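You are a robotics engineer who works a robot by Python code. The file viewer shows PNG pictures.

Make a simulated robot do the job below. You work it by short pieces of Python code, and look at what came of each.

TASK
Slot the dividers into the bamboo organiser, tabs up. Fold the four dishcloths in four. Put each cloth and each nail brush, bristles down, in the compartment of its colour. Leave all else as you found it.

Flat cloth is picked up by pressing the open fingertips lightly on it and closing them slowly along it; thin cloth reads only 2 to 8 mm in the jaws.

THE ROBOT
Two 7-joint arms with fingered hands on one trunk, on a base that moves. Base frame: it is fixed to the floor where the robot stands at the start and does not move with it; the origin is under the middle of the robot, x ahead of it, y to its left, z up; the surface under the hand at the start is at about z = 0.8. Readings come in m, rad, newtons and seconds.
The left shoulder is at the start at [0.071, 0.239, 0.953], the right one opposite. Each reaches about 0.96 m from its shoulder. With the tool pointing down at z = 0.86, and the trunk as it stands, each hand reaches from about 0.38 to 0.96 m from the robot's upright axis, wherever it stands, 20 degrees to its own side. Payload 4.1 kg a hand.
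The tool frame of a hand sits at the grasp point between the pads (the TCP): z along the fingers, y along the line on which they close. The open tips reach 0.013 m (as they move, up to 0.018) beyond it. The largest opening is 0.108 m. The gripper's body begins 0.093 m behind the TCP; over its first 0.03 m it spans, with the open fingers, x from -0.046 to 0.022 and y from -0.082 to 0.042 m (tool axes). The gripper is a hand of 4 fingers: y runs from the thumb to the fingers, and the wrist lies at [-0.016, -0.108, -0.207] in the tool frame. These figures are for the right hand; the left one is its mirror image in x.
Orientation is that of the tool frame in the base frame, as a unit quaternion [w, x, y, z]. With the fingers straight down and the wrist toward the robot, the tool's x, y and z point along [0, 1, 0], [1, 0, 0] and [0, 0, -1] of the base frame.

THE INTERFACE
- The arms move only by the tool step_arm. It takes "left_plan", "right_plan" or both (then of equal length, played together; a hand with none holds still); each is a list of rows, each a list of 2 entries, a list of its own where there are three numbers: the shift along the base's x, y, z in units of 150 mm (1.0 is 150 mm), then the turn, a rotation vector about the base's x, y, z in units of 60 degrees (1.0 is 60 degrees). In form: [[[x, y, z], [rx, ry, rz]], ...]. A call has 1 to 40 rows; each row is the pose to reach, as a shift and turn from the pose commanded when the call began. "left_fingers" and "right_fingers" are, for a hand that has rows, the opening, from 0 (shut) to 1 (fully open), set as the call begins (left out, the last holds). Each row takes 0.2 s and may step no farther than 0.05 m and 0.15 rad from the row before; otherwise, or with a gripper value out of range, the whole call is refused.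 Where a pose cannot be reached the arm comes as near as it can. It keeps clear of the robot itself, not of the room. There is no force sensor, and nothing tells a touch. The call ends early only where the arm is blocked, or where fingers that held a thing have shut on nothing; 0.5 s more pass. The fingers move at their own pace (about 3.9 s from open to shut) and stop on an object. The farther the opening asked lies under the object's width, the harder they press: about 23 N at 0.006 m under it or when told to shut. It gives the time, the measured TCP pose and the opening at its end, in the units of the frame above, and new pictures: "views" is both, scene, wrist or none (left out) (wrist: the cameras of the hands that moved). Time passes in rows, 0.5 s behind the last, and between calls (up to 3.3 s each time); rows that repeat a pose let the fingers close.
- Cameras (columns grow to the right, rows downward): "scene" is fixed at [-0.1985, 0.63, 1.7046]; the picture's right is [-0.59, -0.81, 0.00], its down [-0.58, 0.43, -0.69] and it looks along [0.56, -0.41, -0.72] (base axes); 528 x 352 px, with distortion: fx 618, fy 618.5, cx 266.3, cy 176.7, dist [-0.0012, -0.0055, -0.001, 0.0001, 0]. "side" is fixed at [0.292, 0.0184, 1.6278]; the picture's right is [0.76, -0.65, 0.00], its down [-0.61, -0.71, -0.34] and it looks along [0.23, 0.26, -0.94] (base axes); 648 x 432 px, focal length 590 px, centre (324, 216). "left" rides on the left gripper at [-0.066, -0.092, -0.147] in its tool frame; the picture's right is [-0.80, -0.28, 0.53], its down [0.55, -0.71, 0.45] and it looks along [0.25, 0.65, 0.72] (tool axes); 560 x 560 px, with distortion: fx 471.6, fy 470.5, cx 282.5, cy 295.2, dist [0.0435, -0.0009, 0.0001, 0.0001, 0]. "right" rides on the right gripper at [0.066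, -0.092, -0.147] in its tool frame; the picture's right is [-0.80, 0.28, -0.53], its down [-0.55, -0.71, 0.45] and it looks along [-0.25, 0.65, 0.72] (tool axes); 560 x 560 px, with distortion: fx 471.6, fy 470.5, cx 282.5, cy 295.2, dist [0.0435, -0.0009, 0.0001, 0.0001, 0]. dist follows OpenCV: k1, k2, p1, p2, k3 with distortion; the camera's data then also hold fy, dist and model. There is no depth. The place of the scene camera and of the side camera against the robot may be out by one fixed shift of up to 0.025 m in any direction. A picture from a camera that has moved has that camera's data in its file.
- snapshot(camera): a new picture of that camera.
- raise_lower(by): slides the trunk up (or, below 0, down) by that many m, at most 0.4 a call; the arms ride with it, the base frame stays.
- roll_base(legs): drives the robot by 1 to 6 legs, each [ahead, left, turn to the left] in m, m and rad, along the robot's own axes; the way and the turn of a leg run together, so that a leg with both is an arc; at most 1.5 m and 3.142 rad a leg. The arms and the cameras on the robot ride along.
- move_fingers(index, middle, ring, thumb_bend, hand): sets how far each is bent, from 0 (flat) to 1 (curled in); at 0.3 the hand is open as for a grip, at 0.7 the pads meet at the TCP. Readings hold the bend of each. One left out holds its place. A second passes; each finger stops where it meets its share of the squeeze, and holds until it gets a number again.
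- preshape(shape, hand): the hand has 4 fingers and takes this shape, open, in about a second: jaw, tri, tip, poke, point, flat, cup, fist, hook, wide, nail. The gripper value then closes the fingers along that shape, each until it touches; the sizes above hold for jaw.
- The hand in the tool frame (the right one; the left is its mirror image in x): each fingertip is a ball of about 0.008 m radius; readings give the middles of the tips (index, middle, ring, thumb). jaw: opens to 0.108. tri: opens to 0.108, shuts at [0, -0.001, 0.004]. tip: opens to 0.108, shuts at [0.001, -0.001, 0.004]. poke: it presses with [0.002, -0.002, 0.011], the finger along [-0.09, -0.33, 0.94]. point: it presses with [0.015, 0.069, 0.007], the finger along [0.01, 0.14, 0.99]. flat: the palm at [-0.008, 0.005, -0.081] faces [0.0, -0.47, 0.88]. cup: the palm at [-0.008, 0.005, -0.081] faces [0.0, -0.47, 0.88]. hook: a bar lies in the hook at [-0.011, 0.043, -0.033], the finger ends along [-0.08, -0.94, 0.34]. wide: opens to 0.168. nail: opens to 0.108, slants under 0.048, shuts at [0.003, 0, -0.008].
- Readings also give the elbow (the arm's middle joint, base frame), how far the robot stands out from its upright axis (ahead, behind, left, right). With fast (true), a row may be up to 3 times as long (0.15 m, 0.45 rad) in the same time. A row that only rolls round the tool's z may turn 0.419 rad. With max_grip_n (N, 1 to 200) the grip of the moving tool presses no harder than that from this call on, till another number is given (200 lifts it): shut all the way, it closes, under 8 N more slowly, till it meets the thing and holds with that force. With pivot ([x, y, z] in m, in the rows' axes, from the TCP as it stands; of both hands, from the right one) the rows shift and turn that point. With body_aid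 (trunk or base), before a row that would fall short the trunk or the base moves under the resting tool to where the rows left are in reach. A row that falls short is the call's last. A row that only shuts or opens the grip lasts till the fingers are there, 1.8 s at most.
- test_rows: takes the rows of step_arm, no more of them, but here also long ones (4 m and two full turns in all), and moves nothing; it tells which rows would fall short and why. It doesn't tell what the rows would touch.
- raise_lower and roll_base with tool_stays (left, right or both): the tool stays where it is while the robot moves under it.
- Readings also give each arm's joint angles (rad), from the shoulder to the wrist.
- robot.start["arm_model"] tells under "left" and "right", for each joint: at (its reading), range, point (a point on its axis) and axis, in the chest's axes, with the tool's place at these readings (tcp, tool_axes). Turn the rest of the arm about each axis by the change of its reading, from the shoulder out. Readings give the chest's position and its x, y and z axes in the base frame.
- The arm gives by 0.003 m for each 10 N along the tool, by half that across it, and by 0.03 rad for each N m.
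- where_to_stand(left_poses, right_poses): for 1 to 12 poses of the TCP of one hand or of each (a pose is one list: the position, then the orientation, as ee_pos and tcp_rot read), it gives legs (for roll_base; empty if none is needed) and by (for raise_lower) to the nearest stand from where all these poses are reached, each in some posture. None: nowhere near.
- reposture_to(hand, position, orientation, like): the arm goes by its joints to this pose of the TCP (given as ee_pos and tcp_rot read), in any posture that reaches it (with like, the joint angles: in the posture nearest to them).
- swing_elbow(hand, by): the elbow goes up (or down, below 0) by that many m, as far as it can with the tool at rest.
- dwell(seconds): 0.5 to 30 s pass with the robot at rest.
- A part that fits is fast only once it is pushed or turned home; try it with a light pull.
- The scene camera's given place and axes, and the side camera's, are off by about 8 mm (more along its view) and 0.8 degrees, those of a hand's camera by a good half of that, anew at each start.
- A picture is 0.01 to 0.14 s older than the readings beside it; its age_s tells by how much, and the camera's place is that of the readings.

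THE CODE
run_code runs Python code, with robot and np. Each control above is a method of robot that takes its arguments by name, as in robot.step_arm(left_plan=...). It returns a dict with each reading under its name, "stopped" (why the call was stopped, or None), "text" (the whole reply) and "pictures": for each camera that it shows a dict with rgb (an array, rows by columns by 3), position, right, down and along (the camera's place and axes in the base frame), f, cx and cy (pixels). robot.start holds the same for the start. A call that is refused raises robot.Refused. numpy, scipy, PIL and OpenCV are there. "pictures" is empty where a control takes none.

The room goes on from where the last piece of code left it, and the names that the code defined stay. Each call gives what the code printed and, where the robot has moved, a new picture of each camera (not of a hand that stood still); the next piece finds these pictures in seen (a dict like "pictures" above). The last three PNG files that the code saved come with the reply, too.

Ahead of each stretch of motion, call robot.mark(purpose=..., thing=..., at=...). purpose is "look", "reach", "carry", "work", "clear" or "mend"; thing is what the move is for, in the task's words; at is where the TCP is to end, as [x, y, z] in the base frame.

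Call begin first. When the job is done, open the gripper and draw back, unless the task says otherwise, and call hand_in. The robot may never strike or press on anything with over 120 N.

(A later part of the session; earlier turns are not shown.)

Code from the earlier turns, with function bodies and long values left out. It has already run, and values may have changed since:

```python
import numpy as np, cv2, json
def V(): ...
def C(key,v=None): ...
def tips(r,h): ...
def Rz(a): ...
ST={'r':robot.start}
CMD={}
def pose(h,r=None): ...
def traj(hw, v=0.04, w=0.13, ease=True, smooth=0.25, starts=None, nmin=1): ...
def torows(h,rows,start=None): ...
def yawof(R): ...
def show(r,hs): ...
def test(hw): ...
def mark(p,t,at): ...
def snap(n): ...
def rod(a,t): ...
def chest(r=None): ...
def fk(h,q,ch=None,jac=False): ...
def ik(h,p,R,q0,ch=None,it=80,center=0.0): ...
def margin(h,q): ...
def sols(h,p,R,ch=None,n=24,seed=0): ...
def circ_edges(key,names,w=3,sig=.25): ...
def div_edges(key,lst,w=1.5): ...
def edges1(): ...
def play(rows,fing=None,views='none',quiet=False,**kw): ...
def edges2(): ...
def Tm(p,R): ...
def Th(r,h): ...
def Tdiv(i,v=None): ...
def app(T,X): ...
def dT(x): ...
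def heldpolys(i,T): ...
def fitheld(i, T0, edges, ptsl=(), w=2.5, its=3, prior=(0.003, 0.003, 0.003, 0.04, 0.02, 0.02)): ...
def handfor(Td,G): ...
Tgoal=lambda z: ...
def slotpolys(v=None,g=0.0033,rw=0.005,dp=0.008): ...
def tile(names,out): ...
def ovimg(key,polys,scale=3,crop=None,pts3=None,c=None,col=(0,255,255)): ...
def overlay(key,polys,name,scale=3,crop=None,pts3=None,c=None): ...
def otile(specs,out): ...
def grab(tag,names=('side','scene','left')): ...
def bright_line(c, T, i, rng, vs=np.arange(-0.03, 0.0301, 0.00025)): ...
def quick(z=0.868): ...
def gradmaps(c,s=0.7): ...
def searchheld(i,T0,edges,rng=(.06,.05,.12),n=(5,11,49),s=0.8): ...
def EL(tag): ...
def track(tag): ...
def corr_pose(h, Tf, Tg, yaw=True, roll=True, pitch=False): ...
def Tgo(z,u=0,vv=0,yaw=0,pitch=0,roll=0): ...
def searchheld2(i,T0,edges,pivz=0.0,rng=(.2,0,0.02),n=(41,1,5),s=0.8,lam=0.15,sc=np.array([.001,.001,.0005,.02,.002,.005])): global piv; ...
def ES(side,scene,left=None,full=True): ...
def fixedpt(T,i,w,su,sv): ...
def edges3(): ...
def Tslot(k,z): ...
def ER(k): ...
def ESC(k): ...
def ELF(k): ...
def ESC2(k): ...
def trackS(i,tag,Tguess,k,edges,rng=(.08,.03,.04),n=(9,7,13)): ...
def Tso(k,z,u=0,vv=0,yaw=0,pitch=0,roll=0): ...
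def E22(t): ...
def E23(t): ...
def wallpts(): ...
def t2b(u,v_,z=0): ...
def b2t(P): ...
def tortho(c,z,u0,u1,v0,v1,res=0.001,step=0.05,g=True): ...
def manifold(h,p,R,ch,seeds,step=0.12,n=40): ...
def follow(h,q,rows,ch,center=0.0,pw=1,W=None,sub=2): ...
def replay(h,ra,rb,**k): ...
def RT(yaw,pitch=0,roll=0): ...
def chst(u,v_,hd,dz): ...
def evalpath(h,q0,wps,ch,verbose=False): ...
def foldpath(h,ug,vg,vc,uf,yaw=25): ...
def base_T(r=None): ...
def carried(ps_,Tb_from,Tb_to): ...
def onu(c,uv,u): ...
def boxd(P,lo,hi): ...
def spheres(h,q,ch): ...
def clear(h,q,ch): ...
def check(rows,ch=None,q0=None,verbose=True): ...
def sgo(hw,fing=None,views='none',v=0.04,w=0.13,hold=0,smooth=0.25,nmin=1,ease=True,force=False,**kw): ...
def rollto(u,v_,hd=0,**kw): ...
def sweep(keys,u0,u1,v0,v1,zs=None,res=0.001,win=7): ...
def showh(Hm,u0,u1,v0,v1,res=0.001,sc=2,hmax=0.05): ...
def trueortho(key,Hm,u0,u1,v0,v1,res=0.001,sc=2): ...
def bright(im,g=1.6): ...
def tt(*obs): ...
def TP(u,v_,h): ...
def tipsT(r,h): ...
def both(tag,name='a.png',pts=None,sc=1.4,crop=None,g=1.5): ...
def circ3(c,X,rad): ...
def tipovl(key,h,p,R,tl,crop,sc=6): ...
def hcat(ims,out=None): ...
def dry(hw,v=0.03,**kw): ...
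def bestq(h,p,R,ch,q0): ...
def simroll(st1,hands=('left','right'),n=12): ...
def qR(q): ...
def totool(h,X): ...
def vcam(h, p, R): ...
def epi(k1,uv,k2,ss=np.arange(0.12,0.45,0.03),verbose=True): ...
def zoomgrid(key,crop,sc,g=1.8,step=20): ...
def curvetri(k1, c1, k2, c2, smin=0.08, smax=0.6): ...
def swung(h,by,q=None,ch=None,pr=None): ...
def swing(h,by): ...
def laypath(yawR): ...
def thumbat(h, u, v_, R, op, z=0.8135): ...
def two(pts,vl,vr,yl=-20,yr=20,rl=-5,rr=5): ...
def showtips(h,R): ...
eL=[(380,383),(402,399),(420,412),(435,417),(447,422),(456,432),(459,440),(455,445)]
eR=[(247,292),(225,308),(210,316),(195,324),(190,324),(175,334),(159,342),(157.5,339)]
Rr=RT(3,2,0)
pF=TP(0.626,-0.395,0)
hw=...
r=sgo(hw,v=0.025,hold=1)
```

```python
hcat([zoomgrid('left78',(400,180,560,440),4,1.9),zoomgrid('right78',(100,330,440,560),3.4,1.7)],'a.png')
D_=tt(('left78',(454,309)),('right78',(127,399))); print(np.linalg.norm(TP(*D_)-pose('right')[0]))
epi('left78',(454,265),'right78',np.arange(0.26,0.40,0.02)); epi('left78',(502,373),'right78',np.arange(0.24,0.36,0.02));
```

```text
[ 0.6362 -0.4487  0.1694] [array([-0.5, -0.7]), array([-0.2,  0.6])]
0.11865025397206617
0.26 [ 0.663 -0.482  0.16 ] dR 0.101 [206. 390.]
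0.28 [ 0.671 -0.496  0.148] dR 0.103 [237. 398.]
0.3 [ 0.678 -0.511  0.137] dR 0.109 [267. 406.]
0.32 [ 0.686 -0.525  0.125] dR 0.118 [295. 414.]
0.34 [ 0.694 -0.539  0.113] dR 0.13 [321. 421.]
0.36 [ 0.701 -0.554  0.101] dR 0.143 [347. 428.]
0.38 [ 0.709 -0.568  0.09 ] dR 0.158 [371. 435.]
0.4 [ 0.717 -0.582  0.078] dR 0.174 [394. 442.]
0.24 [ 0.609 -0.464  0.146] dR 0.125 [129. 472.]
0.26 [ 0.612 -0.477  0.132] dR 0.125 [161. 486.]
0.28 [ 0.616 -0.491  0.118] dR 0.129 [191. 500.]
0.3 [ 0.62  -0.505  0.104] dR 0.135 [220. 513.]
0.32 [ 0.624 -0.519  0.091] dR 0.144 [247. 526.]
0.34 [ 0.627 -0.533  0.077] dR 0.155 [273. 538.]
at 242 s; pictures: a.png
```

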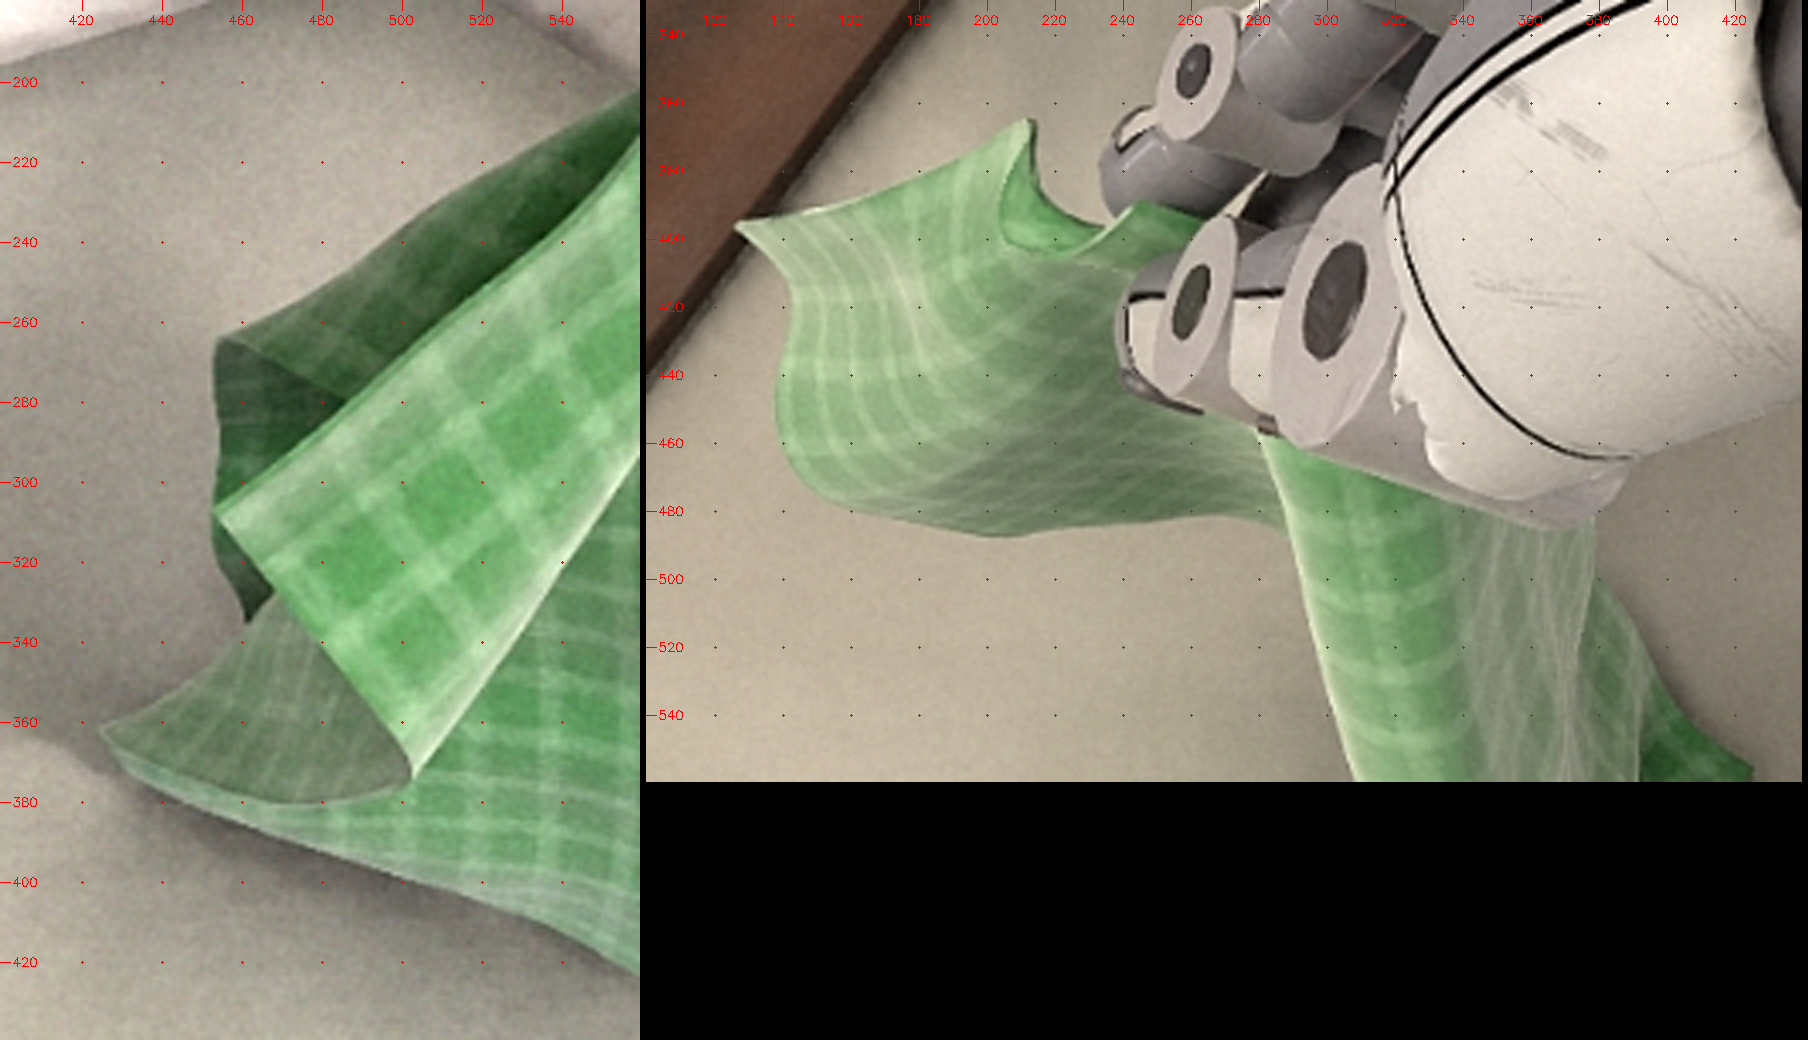

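```python
mark('reach','green dishcloth',TP(0.655,-0.44,0.13))
r=sgo({'right':[(TP(0.64,-0.55,0.23),RT(10,0,-8))],'left':[(TP(0.645,-0.43,0.135),RT(-10,0,-55))]},v=0.025,hold=1)
grab('79',('left','right','scene')); both('79',sc=1.6)
```

```text
right err 0.0 jm 0.41 {'side': 0.025, 'shelf': 0.076} qend [ 0.96  0.52 -0.85  1.96  0.62 -1.59  0.71] elb [ 0.31 -0.77  1.09]
left err 0.0 jm 0.31 {'table': 0.083, 'org': 0.003, 'rack': 0.084} qend [ 0.32  0.66 -0.67  2.05  0.37 -0.75  1.57] elb [0.4  0.05 0.97]
arm-arm 0.123 NOT OK
Traceback (most recent call last):
  File "code146", line 2, in <module>
    r=sgo({'right':[(TP(0.64,-0.55,0.23),RT(10,0,-8))],'left':[(TP(0.645,-0.43,0.135),RT(-10,0,-55))]},v=0.025,hold=1)
  File "code60", line 35, in sgo
    if not ok and not force: raise RuntimeError('clearance')
                             ^^^^^^^^^^^^^^^^^^^^^^^^^^^^^^^
RuntimeError: clearance
at 242 s; pictures: none, as the robot has not moved
```

```python
def ago(hw,fing=None,v=0.03,w=0.13,smooth=0.25,nmin=1,**kw):
    # like sgo, but swings an elbow first where the path needs it
    rows=traj(hw,v,w,smooth=smooth,nmin=nmin); ch=chest()
    for h in rows:
        def score(q):
            out=follow(h,q,rows[h],ch,center=.1,pw=9)
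            return min(min(min(clear(h,a[0],ch).values()) for a in out)-0.02,min(margin(h,a[0]) for a in out)*0.2-0.025,(0.002-max(a[2] for a in out))*10)
        if score(np.array(ST['r'][h+'_joint angles']))<0:
            for by in(-0.04,0.04,-0.07,0.07,-0.11,0.11):
                if score(swung(h,by))>=0.005: print('swing',h,by); swing(h,by); break
    return sgo(hw,fing=fing,v=v,w=w,smooth=smooth,nmin=nmin,**kw)
r=ago({'right':[(TP(0.64,-0.55,0.23),RT(10,0,-8))],'left':[(TP(0.645,-0.43,0.135),RT(-10,0,-55))]},v=0.025,hold=1)
grab('79',('left','right','scene')); both('79',sc=1.6)
```

```text
swing left 0.04
elbow [0.45  0.126 1.077] [0.485, 1.018, -0.836, 2.224, 0.485, -0.838, 1.641] None [-0.6 -1.5  0.2]
right err 0.0 jm 0.41 {'side': 0.025, 'shelf': 0.076} qend [ 0.97  0.52 -0.85  1.96  0.62 -1.59  0.71] elb [ 0.31 -0.77  1.09]
left err 0.0 jm 0.31 {'org': 0.028, 'rack': 0.084} qend [ 0.38  0.74 -0.78  2.04  0.3  -0.69  1.73] elb [0.42 0.07 0.99]
arm-arm 0.123 OK
right pos [ 0.7579 -0.3707  1.0286] err mm [-0.3 -0.3 -0.4] rot err [0.    0.002 0.001] w 0.0 bend [0.69, 0.7, 1.0, 0.7] q [0.955, 0.513, -0.829, 1.976, 0.616, -1.609, 0.696] elbow [0.491, -0.666, 1.086]
left pos [ 0.7327 -0.2536  0.9339] err mm [-0.  -0.6 -0.1] rot err [-0.004 -0.     0.002] w 0.0406 bend [0.54, 0.54, 0.95, 0.55] q [0.379, 0.742, -0.782, 2.051, 0.288, -0.693, 1.742] elbow [0.386, 0.17, 0.989]
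t 245.6 stopped None
at 246 s; pictures: scene, right, left, side, a.png
```

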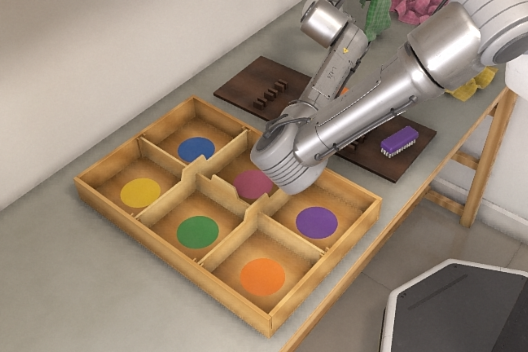

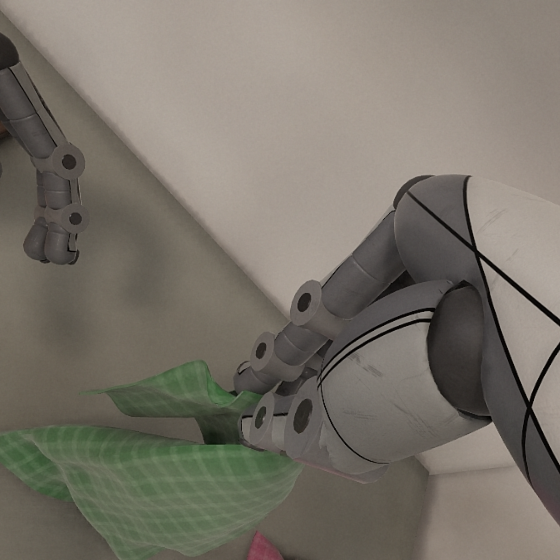

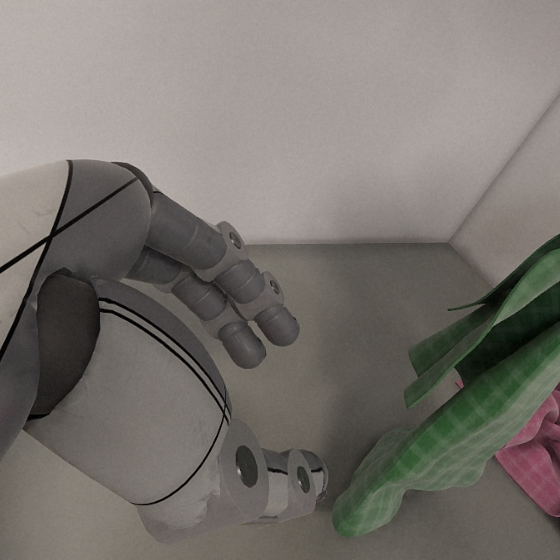

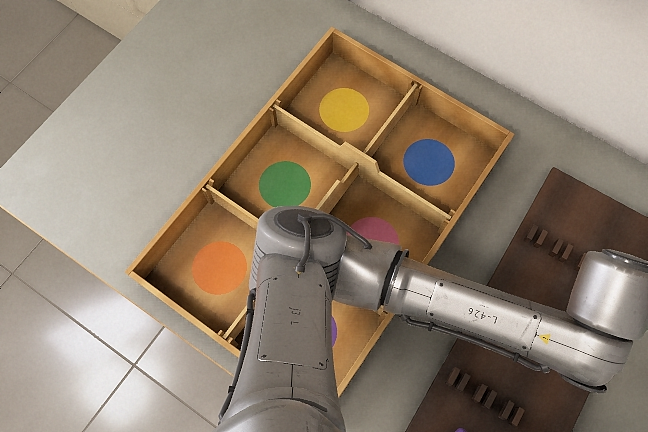

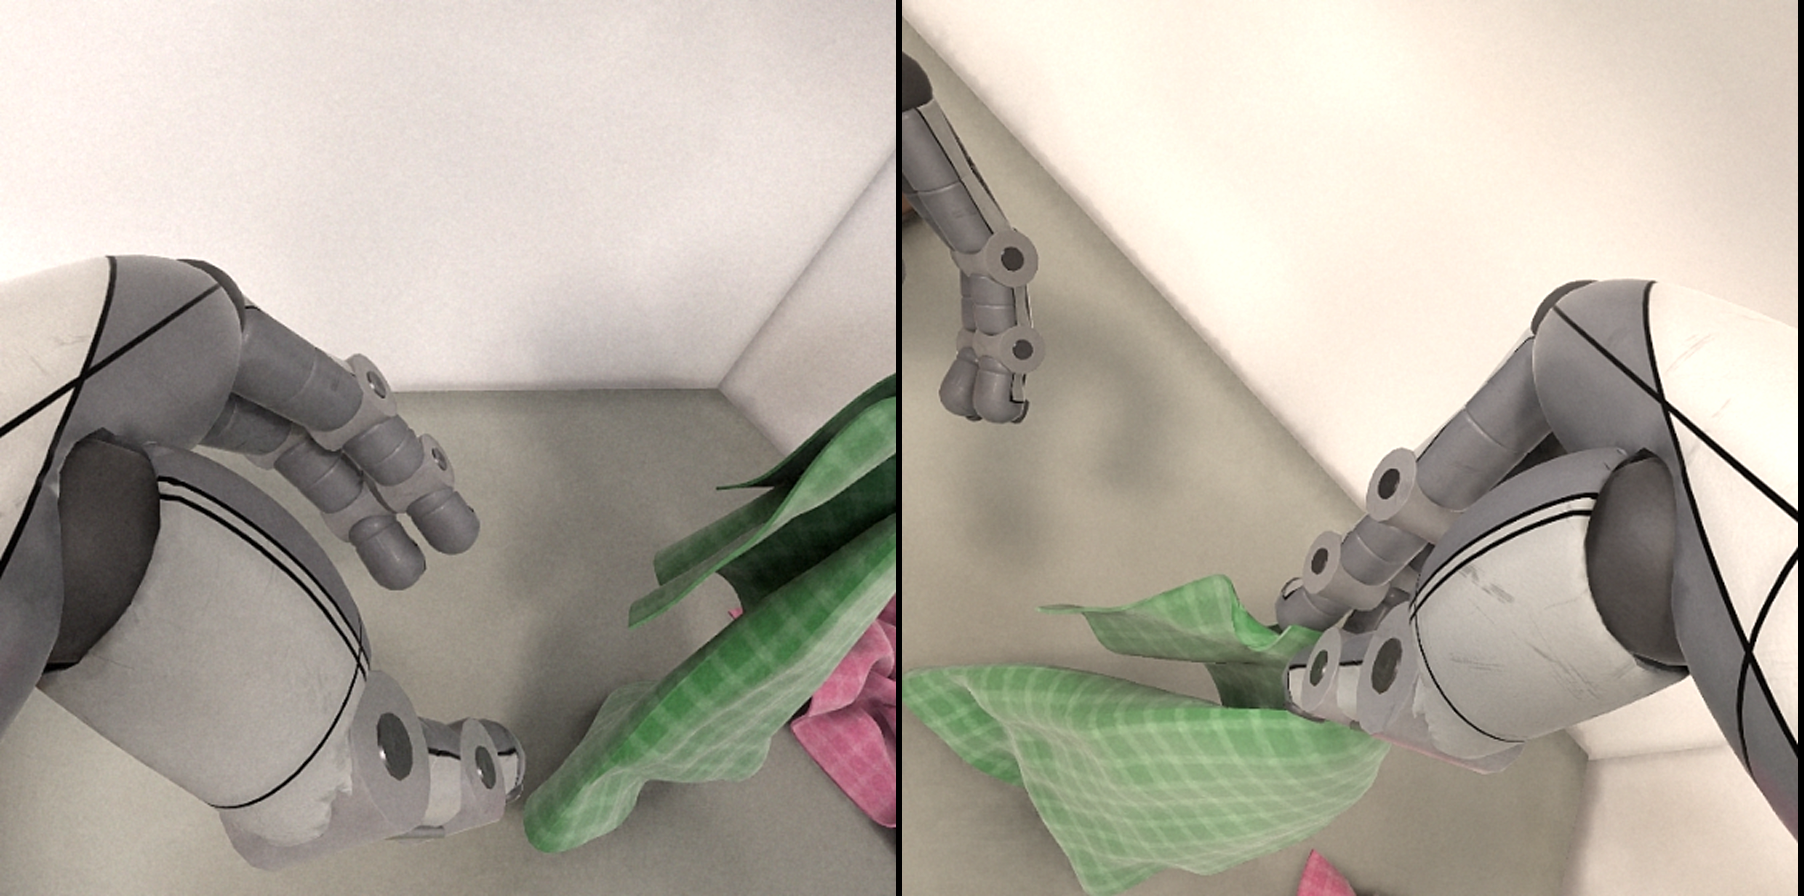

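```python
hcat([zoomgrid('left79',(380,210,560,440),4.5,2.2),zoomgrid('right79',(60,330,300,480),4.2,1.7)],'a.png')
for uv in((447,309),(412,352),(408,370),(405,392),(406,406)):
    print(uv); epi('left79',uv,'right79',np.arange(0.20,0.35,0.02));
```

```text
(447, 309)
0.2 [ 0.644 -0.495  0.175] dR 0.078 [125. 333.]
0.22 [ 0.651 -0.51   0.165] dR 0.077 [151. 352.]
0.24 [ 0.659 -0.526  0.156] dR 0.08 [173. 369.]
0.26 [ 0.666 -0.542  0.146] dR 0.088 [193. 384.]
0.28 [ 0.674 -0.558  0.136] dR 0.1 [210. 397.]
0.3 [ 0.681 -0.574  0.127] dR 0.114 [226. 409.]
0.32 [ 0.688 -0.59   0.117] dR 0.129 [240. 420.]
0.34 [ 0.696 -0.606  0.107] dR 0.146 [253. 429.]
(412, 352)
0.2 [ 0.639 -0.484  0.156] dR 0.099 [ 84. 337.]
0.22 [ 0.646 -0.499  0.145] dR 0.099 [108. 356.]
0.24 [ 0.653 -0.514  0.133] dR 0.104 [129. 372.]
0.26 [ 0.659 -0.529  0.122] dR 0.112 [148. 386.]
0.28 [ 0.666 -0.543  0.11 ] dR 0.123 [164. 399.]
0.3 [ 0.673 -0.558  0.098] dR 0.136 [178. 411.]
0.32 [ 0.68  -0.573  0.087] dR 0.15 [191. 421.]
0.34 [ 0.687 -0.588  0.075] dR 0.166 [203. 430.]
(408, 370)
0.2 [ 0.634 -0.482  0.151] dR 0.104 [ 69. 344.]
0.22 [ 0.641 -0.496  0.139] dR 0.106 [ 93. 363.]
0.24 [ 0.647 -0.511  0.127] dR 0.11 [114. 379.]
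0.26 [ 0.653 -0.526  0.115] dR 0.118 [132. 394.]
0.28 [ 0.66  -0.54   0.102] dR 0.129 [148. 407.]
0.3 [ 0.666 -0.555  0.09 ] dR 0.142 [162. 418.]
0.32 [ 0.673 -0.569  0.078] dR 0.156 [175. 428.]
0.34 [ 0.679 -0.584  0.066] dR 0.171 [187. 438.]
(405, 392)
0.2 [ 0.628 -0.479  0.145] dR 0.111 [ 51. 353.]
0.22 [ 0.634 -0.494  0.132] dR 0.113 [ 75. 372.]
0.24 [ 0.64  -0.508  0.12 ] dR 0.118 [ 95. 388.]
0.26 [ 0.646 -0.522  0.107] dR 0.126 [113. 403.]
0.28 [ 0.651 -0.537  0.094] dR 0.137 [129. 416.]
0.3 [ 0.657 -0.551  0.082] dR 0.149 [143. 428.]
0.32 [ 0.663 -0.565  0.069] dR 0.163 [156. 439.]
0.34 [ 0.669 -0.58   0.056] dR 0.178 [167. 448.]
(406, 406)
0.2 [ 0.624 -0.478  0.142] dR 0.114 [ 40. 360.]
0.22 [ 0.629 -0.493  0.129] dR 0.116 [ 63. 379.]
0.24 [ 0.634 -0.507  0.116] dR 0.122 [ 84. 396.]
0.26 [ 0.64  -0.521  0.103] dR 0.13 [102. 411.]
0.28 [ 0.645 -0.535  0.09 ] dR 0.14 [117. 424.]
0.3 [ 0.65  -0.55   0.077] dR 0.153 [131. 436.]
0.32 [ 0.656 -0.564  0.064] dR 0.167 [144. 447.]
0.34 [ 0.661 -0.578  0.051] dR 0.182 [156. 457.]
at 246 s; pictures: a.png
```

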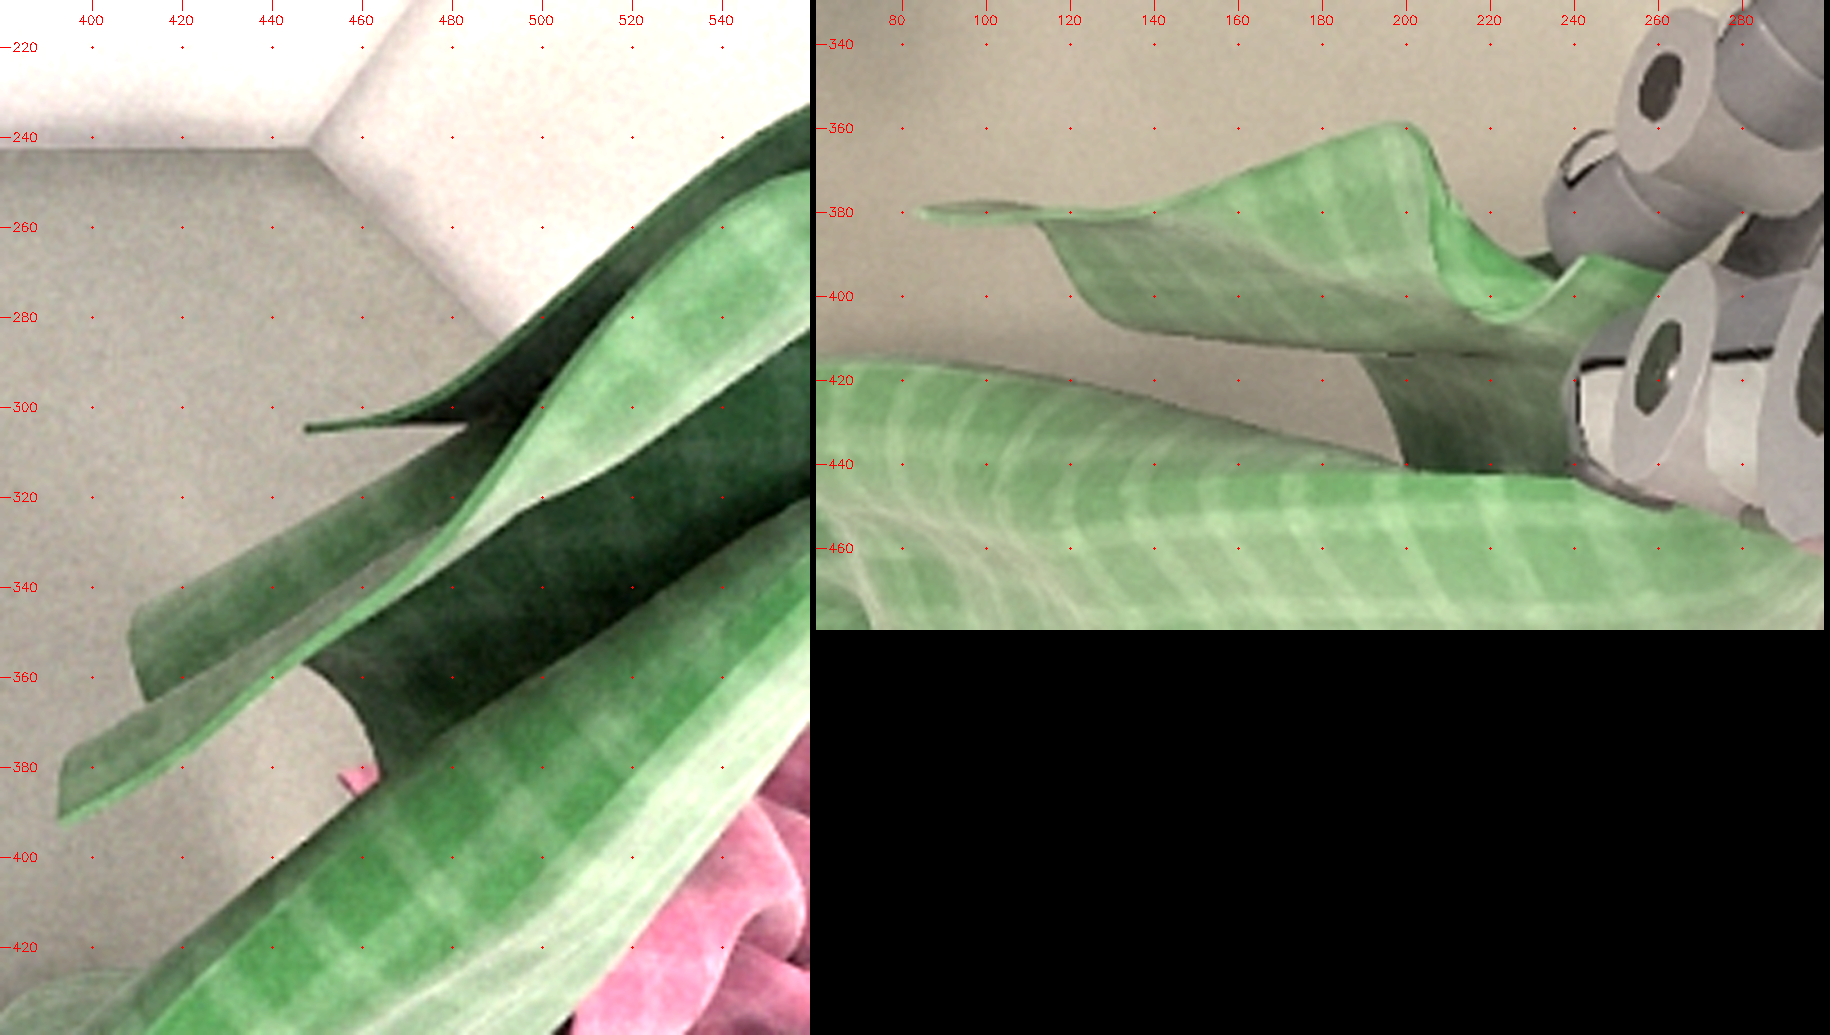

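```python
mark('reach','green dishcloth',TP(0.68,-0.42,0.15))
r=ago({'right':[(TP(0.64,-0.56,0.25),RT(8,0,55))],'left':[(TP(0.70,-0.41,0.16),RT(-35,0,-50))]},fing={'left':0.3},v=0.025,hold=1)
grab('80',('left','right','scene')); both('80',sc=1.6)
```

```text
swing right -0.04
elbow [ 0.305 -0.734  1.049] [0.876, 0.396, -0.703, 1.957, 0.524, -1.696, 0.565] None [-0.4 -0.5 -0.6]
right err 0.0 jm 0.33 {'side': 0.063, 'shelf': 0.075} qend [ 0.67  0.33 -0.13  1.73  1.28 -1.42  0.57] elb [ 0.26 -0.73  0.99]
left err 0.0 jm 0.48 {'shelf': 0.07, 'org': 0.035, 'rack': 0.086} qend [ 1.14  1.09 -1.46  1.82  1.72 -0.17  0.74] elb [0.55 0.06 1.23]
arm-arm 0.131 OK
right pos [ 0.761  -0.381   1.0484] err mm [ 0.2 -1.  -0.6] rot err [ 0.001 -0.002  0.001] w 0.0 bend [0.69, 0.7, 1.0, 0.7] q [0.661, 0.311, -0.106, 1.742, 1.265, -1.447, 0.56] elbow [0.428, -0.631, 0.988]
left pos [ 0.7815 -0.2203  0.9592] err mm [ 0.6 -0.6  0.2] rot err [-0.004  0.005 -0.001] w 0.0335 bend [0.58, 0.58, 0.95, 0.57] q [1.066, 1.087, -1.365, 1.833, 1.623, -0.229, 0.806] elbow [0.508, 0.202, 1.208]
t 250.4 stopped None
at 251 s; pictures: scene, right, left, side, a.png
```

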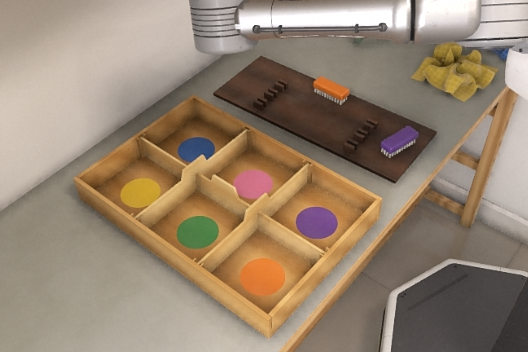

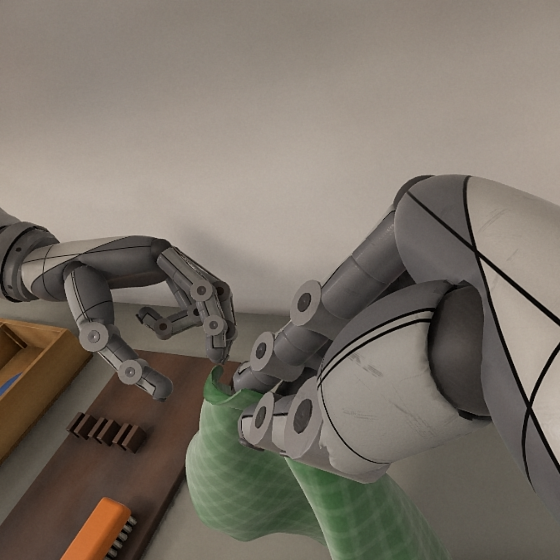

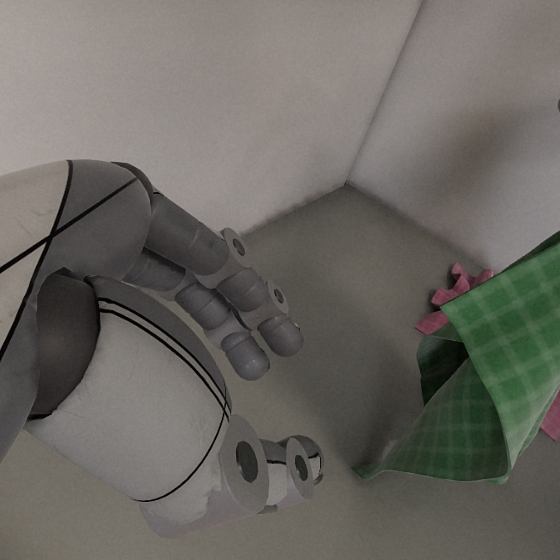

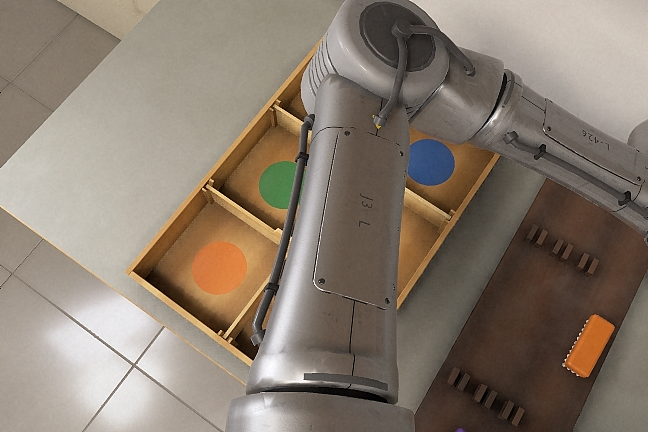

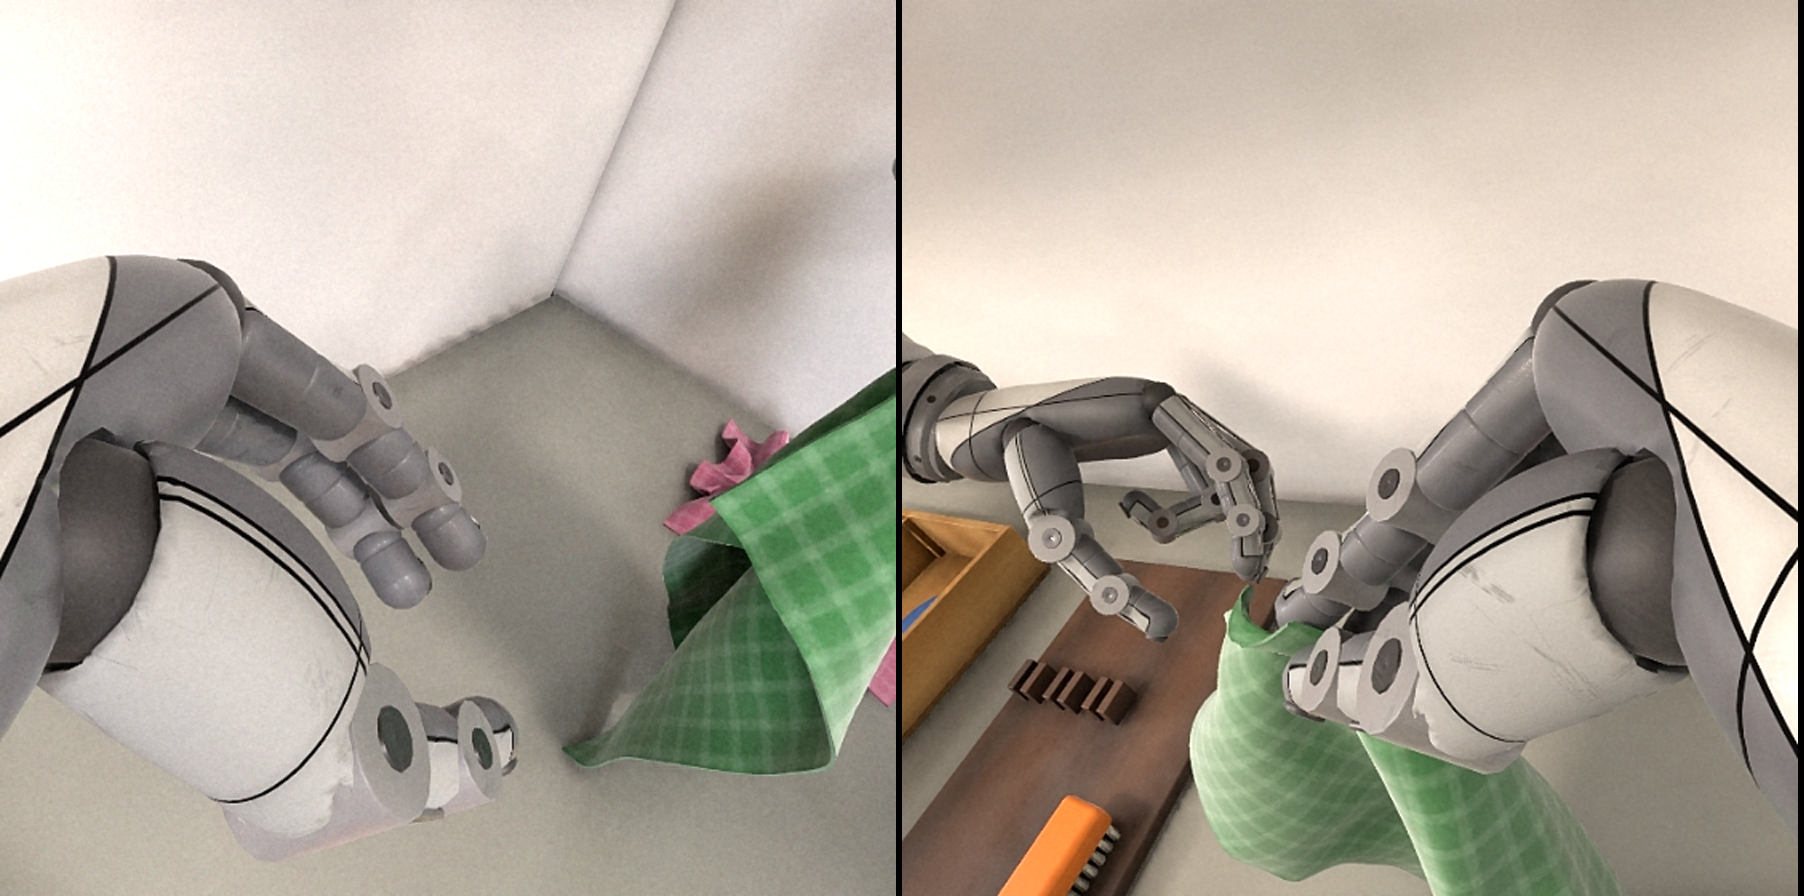

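```python
import inspect
grab('81',['left','right','scene','side'])
from PIL import Image
hcat([C('left81')['rgb'],C('right81')['rgb'],C('scene81')['rgb']],'a.png')
```

```text
at 252 s; pictures: a.png
```

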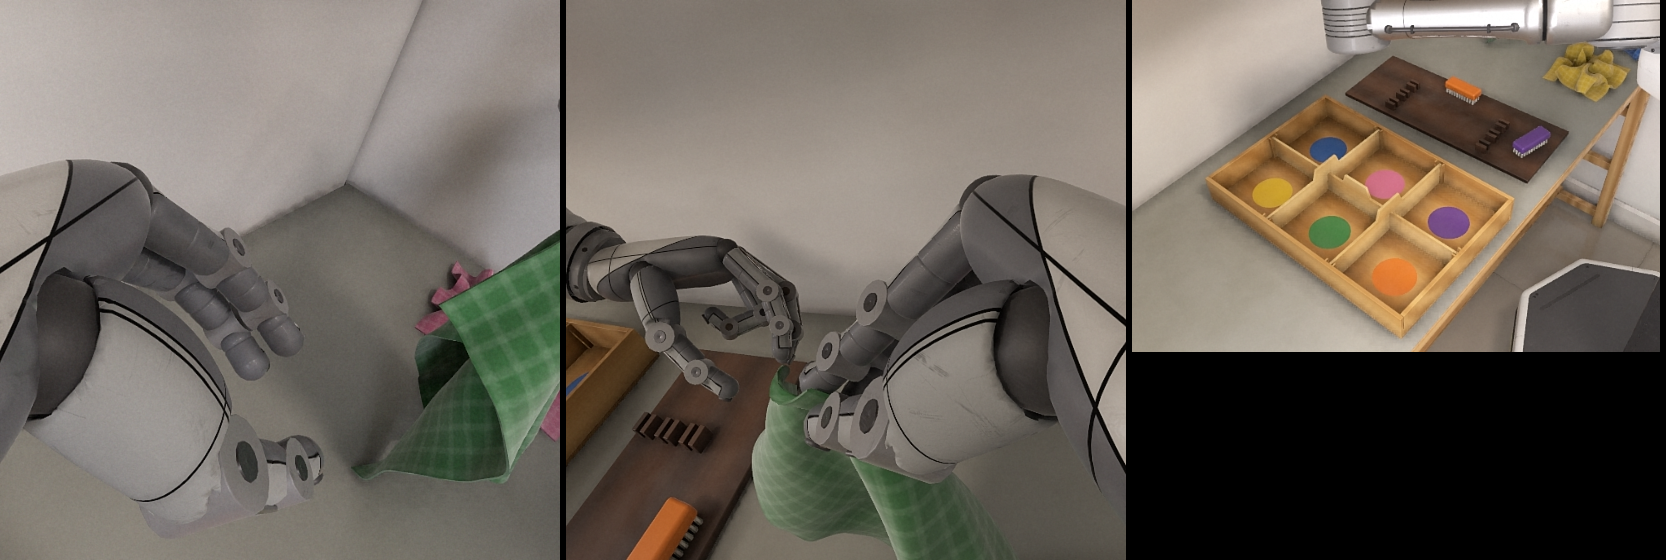

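```python
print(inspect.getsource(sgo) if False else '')
import types
names=[k for k,v in globals().items() if isinstance(v,types.FunctionType)]
print(names)
a=zoomgrid('left81',(330,200,560,520),3,1.6,20)
b=zoomgrid('right81',(130,320,480,560),3,1.6,20)
hcat([a,b],'a.png')
print(pose('left'),pose('right'))
print(ST['r'].keys())
```

```text
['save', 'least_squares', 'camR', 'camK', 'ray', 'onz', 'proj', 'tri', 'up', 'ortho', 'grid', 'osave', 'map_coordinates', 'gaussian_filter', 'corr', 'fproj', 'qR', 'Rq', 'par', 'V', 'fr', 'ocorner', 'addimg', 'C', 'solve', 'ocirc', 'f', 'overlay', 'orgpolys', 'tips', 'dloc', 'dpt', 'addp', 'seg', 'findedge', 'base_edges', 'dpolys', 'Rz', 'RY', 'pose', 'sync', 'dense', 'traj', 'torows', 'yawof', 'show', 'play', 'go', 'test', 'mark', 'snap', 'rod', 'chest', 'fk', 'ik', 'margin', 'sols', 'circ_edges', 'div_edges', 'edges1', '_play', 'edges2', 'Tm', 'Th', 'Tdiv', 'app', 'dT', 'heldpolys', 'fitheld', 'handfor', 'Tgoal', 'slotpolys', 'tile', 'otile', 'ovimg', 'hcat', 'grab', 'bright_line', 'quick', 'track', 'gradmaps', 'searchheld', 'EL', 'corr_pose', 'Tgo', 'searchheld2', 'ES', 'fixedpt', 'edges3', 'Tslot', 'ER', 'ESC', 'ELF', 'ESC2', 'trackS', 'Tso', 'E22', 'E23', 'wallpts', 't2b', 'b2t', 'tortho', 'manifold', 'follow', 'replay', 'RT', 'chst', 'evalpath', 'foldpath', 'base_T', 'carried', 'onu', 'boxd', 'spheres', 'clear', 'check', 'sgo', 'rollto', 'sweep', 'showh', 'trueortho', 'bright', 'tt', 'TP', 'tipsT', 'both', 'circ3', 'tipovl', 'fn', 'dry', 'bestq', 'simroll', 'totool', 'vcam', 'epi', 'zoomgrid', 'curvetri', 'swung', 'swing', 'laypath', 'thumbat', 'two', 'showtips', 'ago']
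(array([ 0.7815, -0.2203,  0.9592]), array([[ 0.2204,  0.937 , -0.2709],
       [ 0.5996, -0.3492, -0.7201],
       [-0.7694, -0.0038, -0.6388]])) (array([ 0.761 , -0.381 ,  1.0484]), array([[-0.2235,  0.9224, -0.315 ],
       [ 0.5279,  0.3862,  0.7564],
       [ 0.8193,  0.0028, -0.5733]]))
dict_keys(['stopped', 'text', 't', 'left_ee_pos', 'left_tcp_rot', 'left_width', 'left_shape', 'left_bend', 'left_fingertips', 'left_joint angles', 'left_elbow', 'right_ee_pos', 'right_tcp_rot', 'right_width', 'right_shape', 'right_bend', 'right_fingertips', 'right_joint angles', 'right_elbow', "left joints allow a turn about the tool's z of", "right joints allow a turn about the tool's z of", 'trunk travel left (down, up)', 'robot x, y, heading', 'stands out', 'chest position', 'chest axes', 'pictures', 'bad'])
at 252 s; pictures: a.png
```

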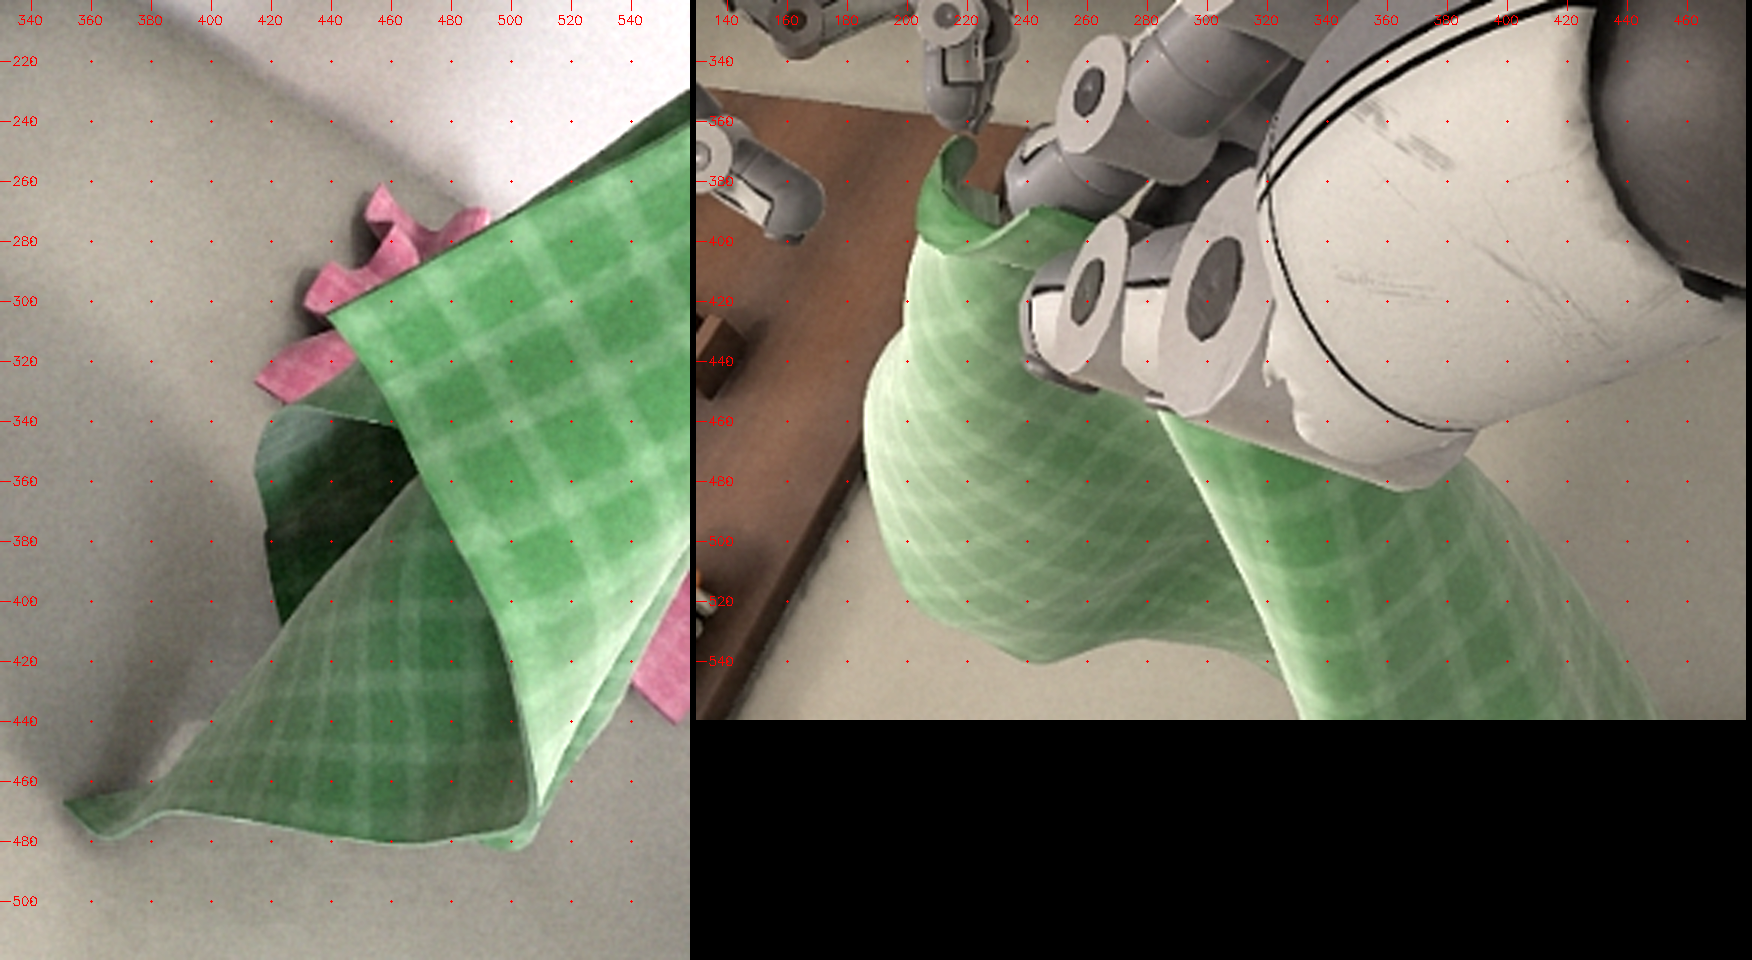

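```python
Image.fromarray(C('side81')['rgb']).resize((1296,864),Image.LANCZOS).save('b.png')
```

```text
at 252 s; pictures: b.png
```

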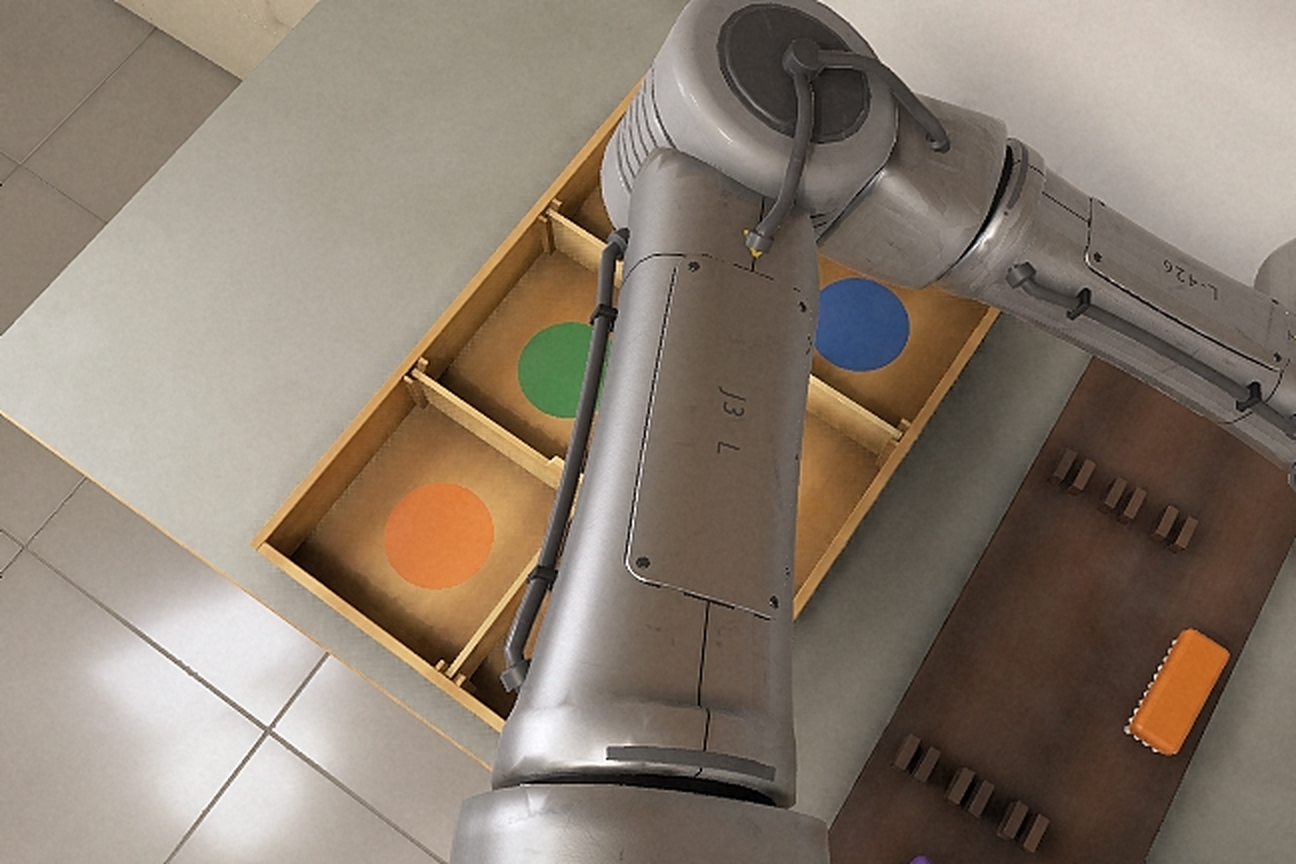

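```python
print('D'); epi('left81',(440,305),'right81',ss=np.arange(0.18,0.36,0.02))
print('C?'); epi('left81',(424,335),'right81',ss=np.arange(0.18,0.40,0.02))
print('C2'); epi('left81',(415,355),'right81',ss=np.arange(0.18,0.40,0.02))
print('bottom corner'); epi('left81',(352,467),'right81',ss=np.arange(0.25,0.45,0.02))
a=zoomgrid('left81',(400,270,520,400),7,2.2,10)
b=zoomgrid('right81',(180,350,310,480),7,1.5,10)
hcat([a,b],'a.png')
```

```text
D
0.18 [ 0.673 -0.454  0.205] dR 0.12 [180. 364.]
0.2 [ 0.674 -0.471  0.194] dR 0.111 [210. 378.]
0.22 [ 0.674 -0.487  0.183] dR 0.105 [239. 392.]
0.24 [ 0.675 -0.504  0.172] dR 0.102 [269. 406.]
0.26 [ 0.676 -0.521  0.161] dR 0.103 [300. 420.]
0.28 [ 0.676 -0.538  0.151] dR 0.108 [331. 435.]
0.3 [ 0.677 -0.554  0.14 ] dR 0.116 [362. 450.]
0.32 [ 0.678 -0.571  0.129] dR 0.127 [394. 465.]
0.34 [ 0.678 -0.588  0.118] dR 0.14 [427. 481.]
C?
0.18 [ 0.671 -0.447  0.195] dR 0.13 [178. 375.]
0.2 [ 0.672 -0.463  0.183] dR 0.122 [206. 389.]
0.22 [ 0.672 -0.479  0.171] dR 0.118 [235. 404.]
0.24 [ 0.672 -0.495  0.159] dR 0.116 [263. 419.]
0.26 [ 0.673 -0.511  0.147] dR 0.119 [292. 434.]
0.28 [ 0.673 -0.527  0.135] dR 0.124 [320. 449.]
0.3 [ 0.674 -0.543  0.123] dR 0.132 [350. 464.]
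0.32 [ 0.674 -0.559  0.111] dR 0.143 [379. 479.]
0.34 [ 0.675 -0.575  0.099] dR 0.155 [409. 495.]
0.36 [ 0.675 -0.591  0.087] dR 0.169 [439. 511.]
0.38 [ 0.676 -0.607  0.075] dR 0.184 [470. 527.]
0.4 [ 0.676 -0.623  0.063] dR 0.2 [501. 544.]
C2
0.18 [ 0.669 -0.442  0.189] dR 0.136 [176. 382.]
0.2 [ 0.67  -0.458  0.176] dR 0.13 [203. 397.]
0.22 [ 0.67  -0.473  0.164] dR 0.126 [231. 412.]
0.24 [ 0.67  -0.489  0.151] dR 0.126 [258. 427.]
0.26 [ 0.67  -0.504  0.138] dR 0.129 [286. 442.]
0.28 [ 0.671 -0.519  0.126] dR 0.134 [313. 457.]
0.3 [ 0.671 -0.535  0.113] dR 0.142 [341. 473.]
0.32 [ 0.671 -0.55   0.1  ] dR 0.153 [369. 488.]
0.34 [ 0.671 -0.566  0.087] dR 0.165 [397. 504.]
0.36 [ 0.672 -0.581  0.075] dR 0.179 [425. 520.]
0.38 [ 0.672 -0.597  0.062] dR 0.193 [454. 536.]
0.4 [ 0.672 -0.612  0.049] dR 0.209 [483. 552.]
bottom corner
0.25 [ 0.662 -0.45   0.101] dR 0.186 [237. 462.]
0.27 [ 0.662 -0.462  0.085] dR 0.193 [258. 477.]
0.29 [ 0.661 -0.474  0.069] dR 0.201 [278. 492.]
0.31 [ 0.661 -0.486  0.053] dR 0.212 [299. 507.]
0.33 [ 0.66  -0.497  0.037] dR 0.223 [319. 521.]
0.35 [ 0.66  -0.509  0.021] dR 0.236 [339. 535.]
0.37 [ 0.66  -0.521  0.004] dR 0.249 [358. 549.]
0.39 [ 0.659 -0.533 -0.012] dR 0.263 [377. 563.]
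0.41 [ 0.659 -0.544 -0.028] dR 0.279 [396. 577.]
0.43 [ 0.658 -0.556 -0.044] dR 0.294 [415. 591.]
at 252 s; pictures: a.png
```

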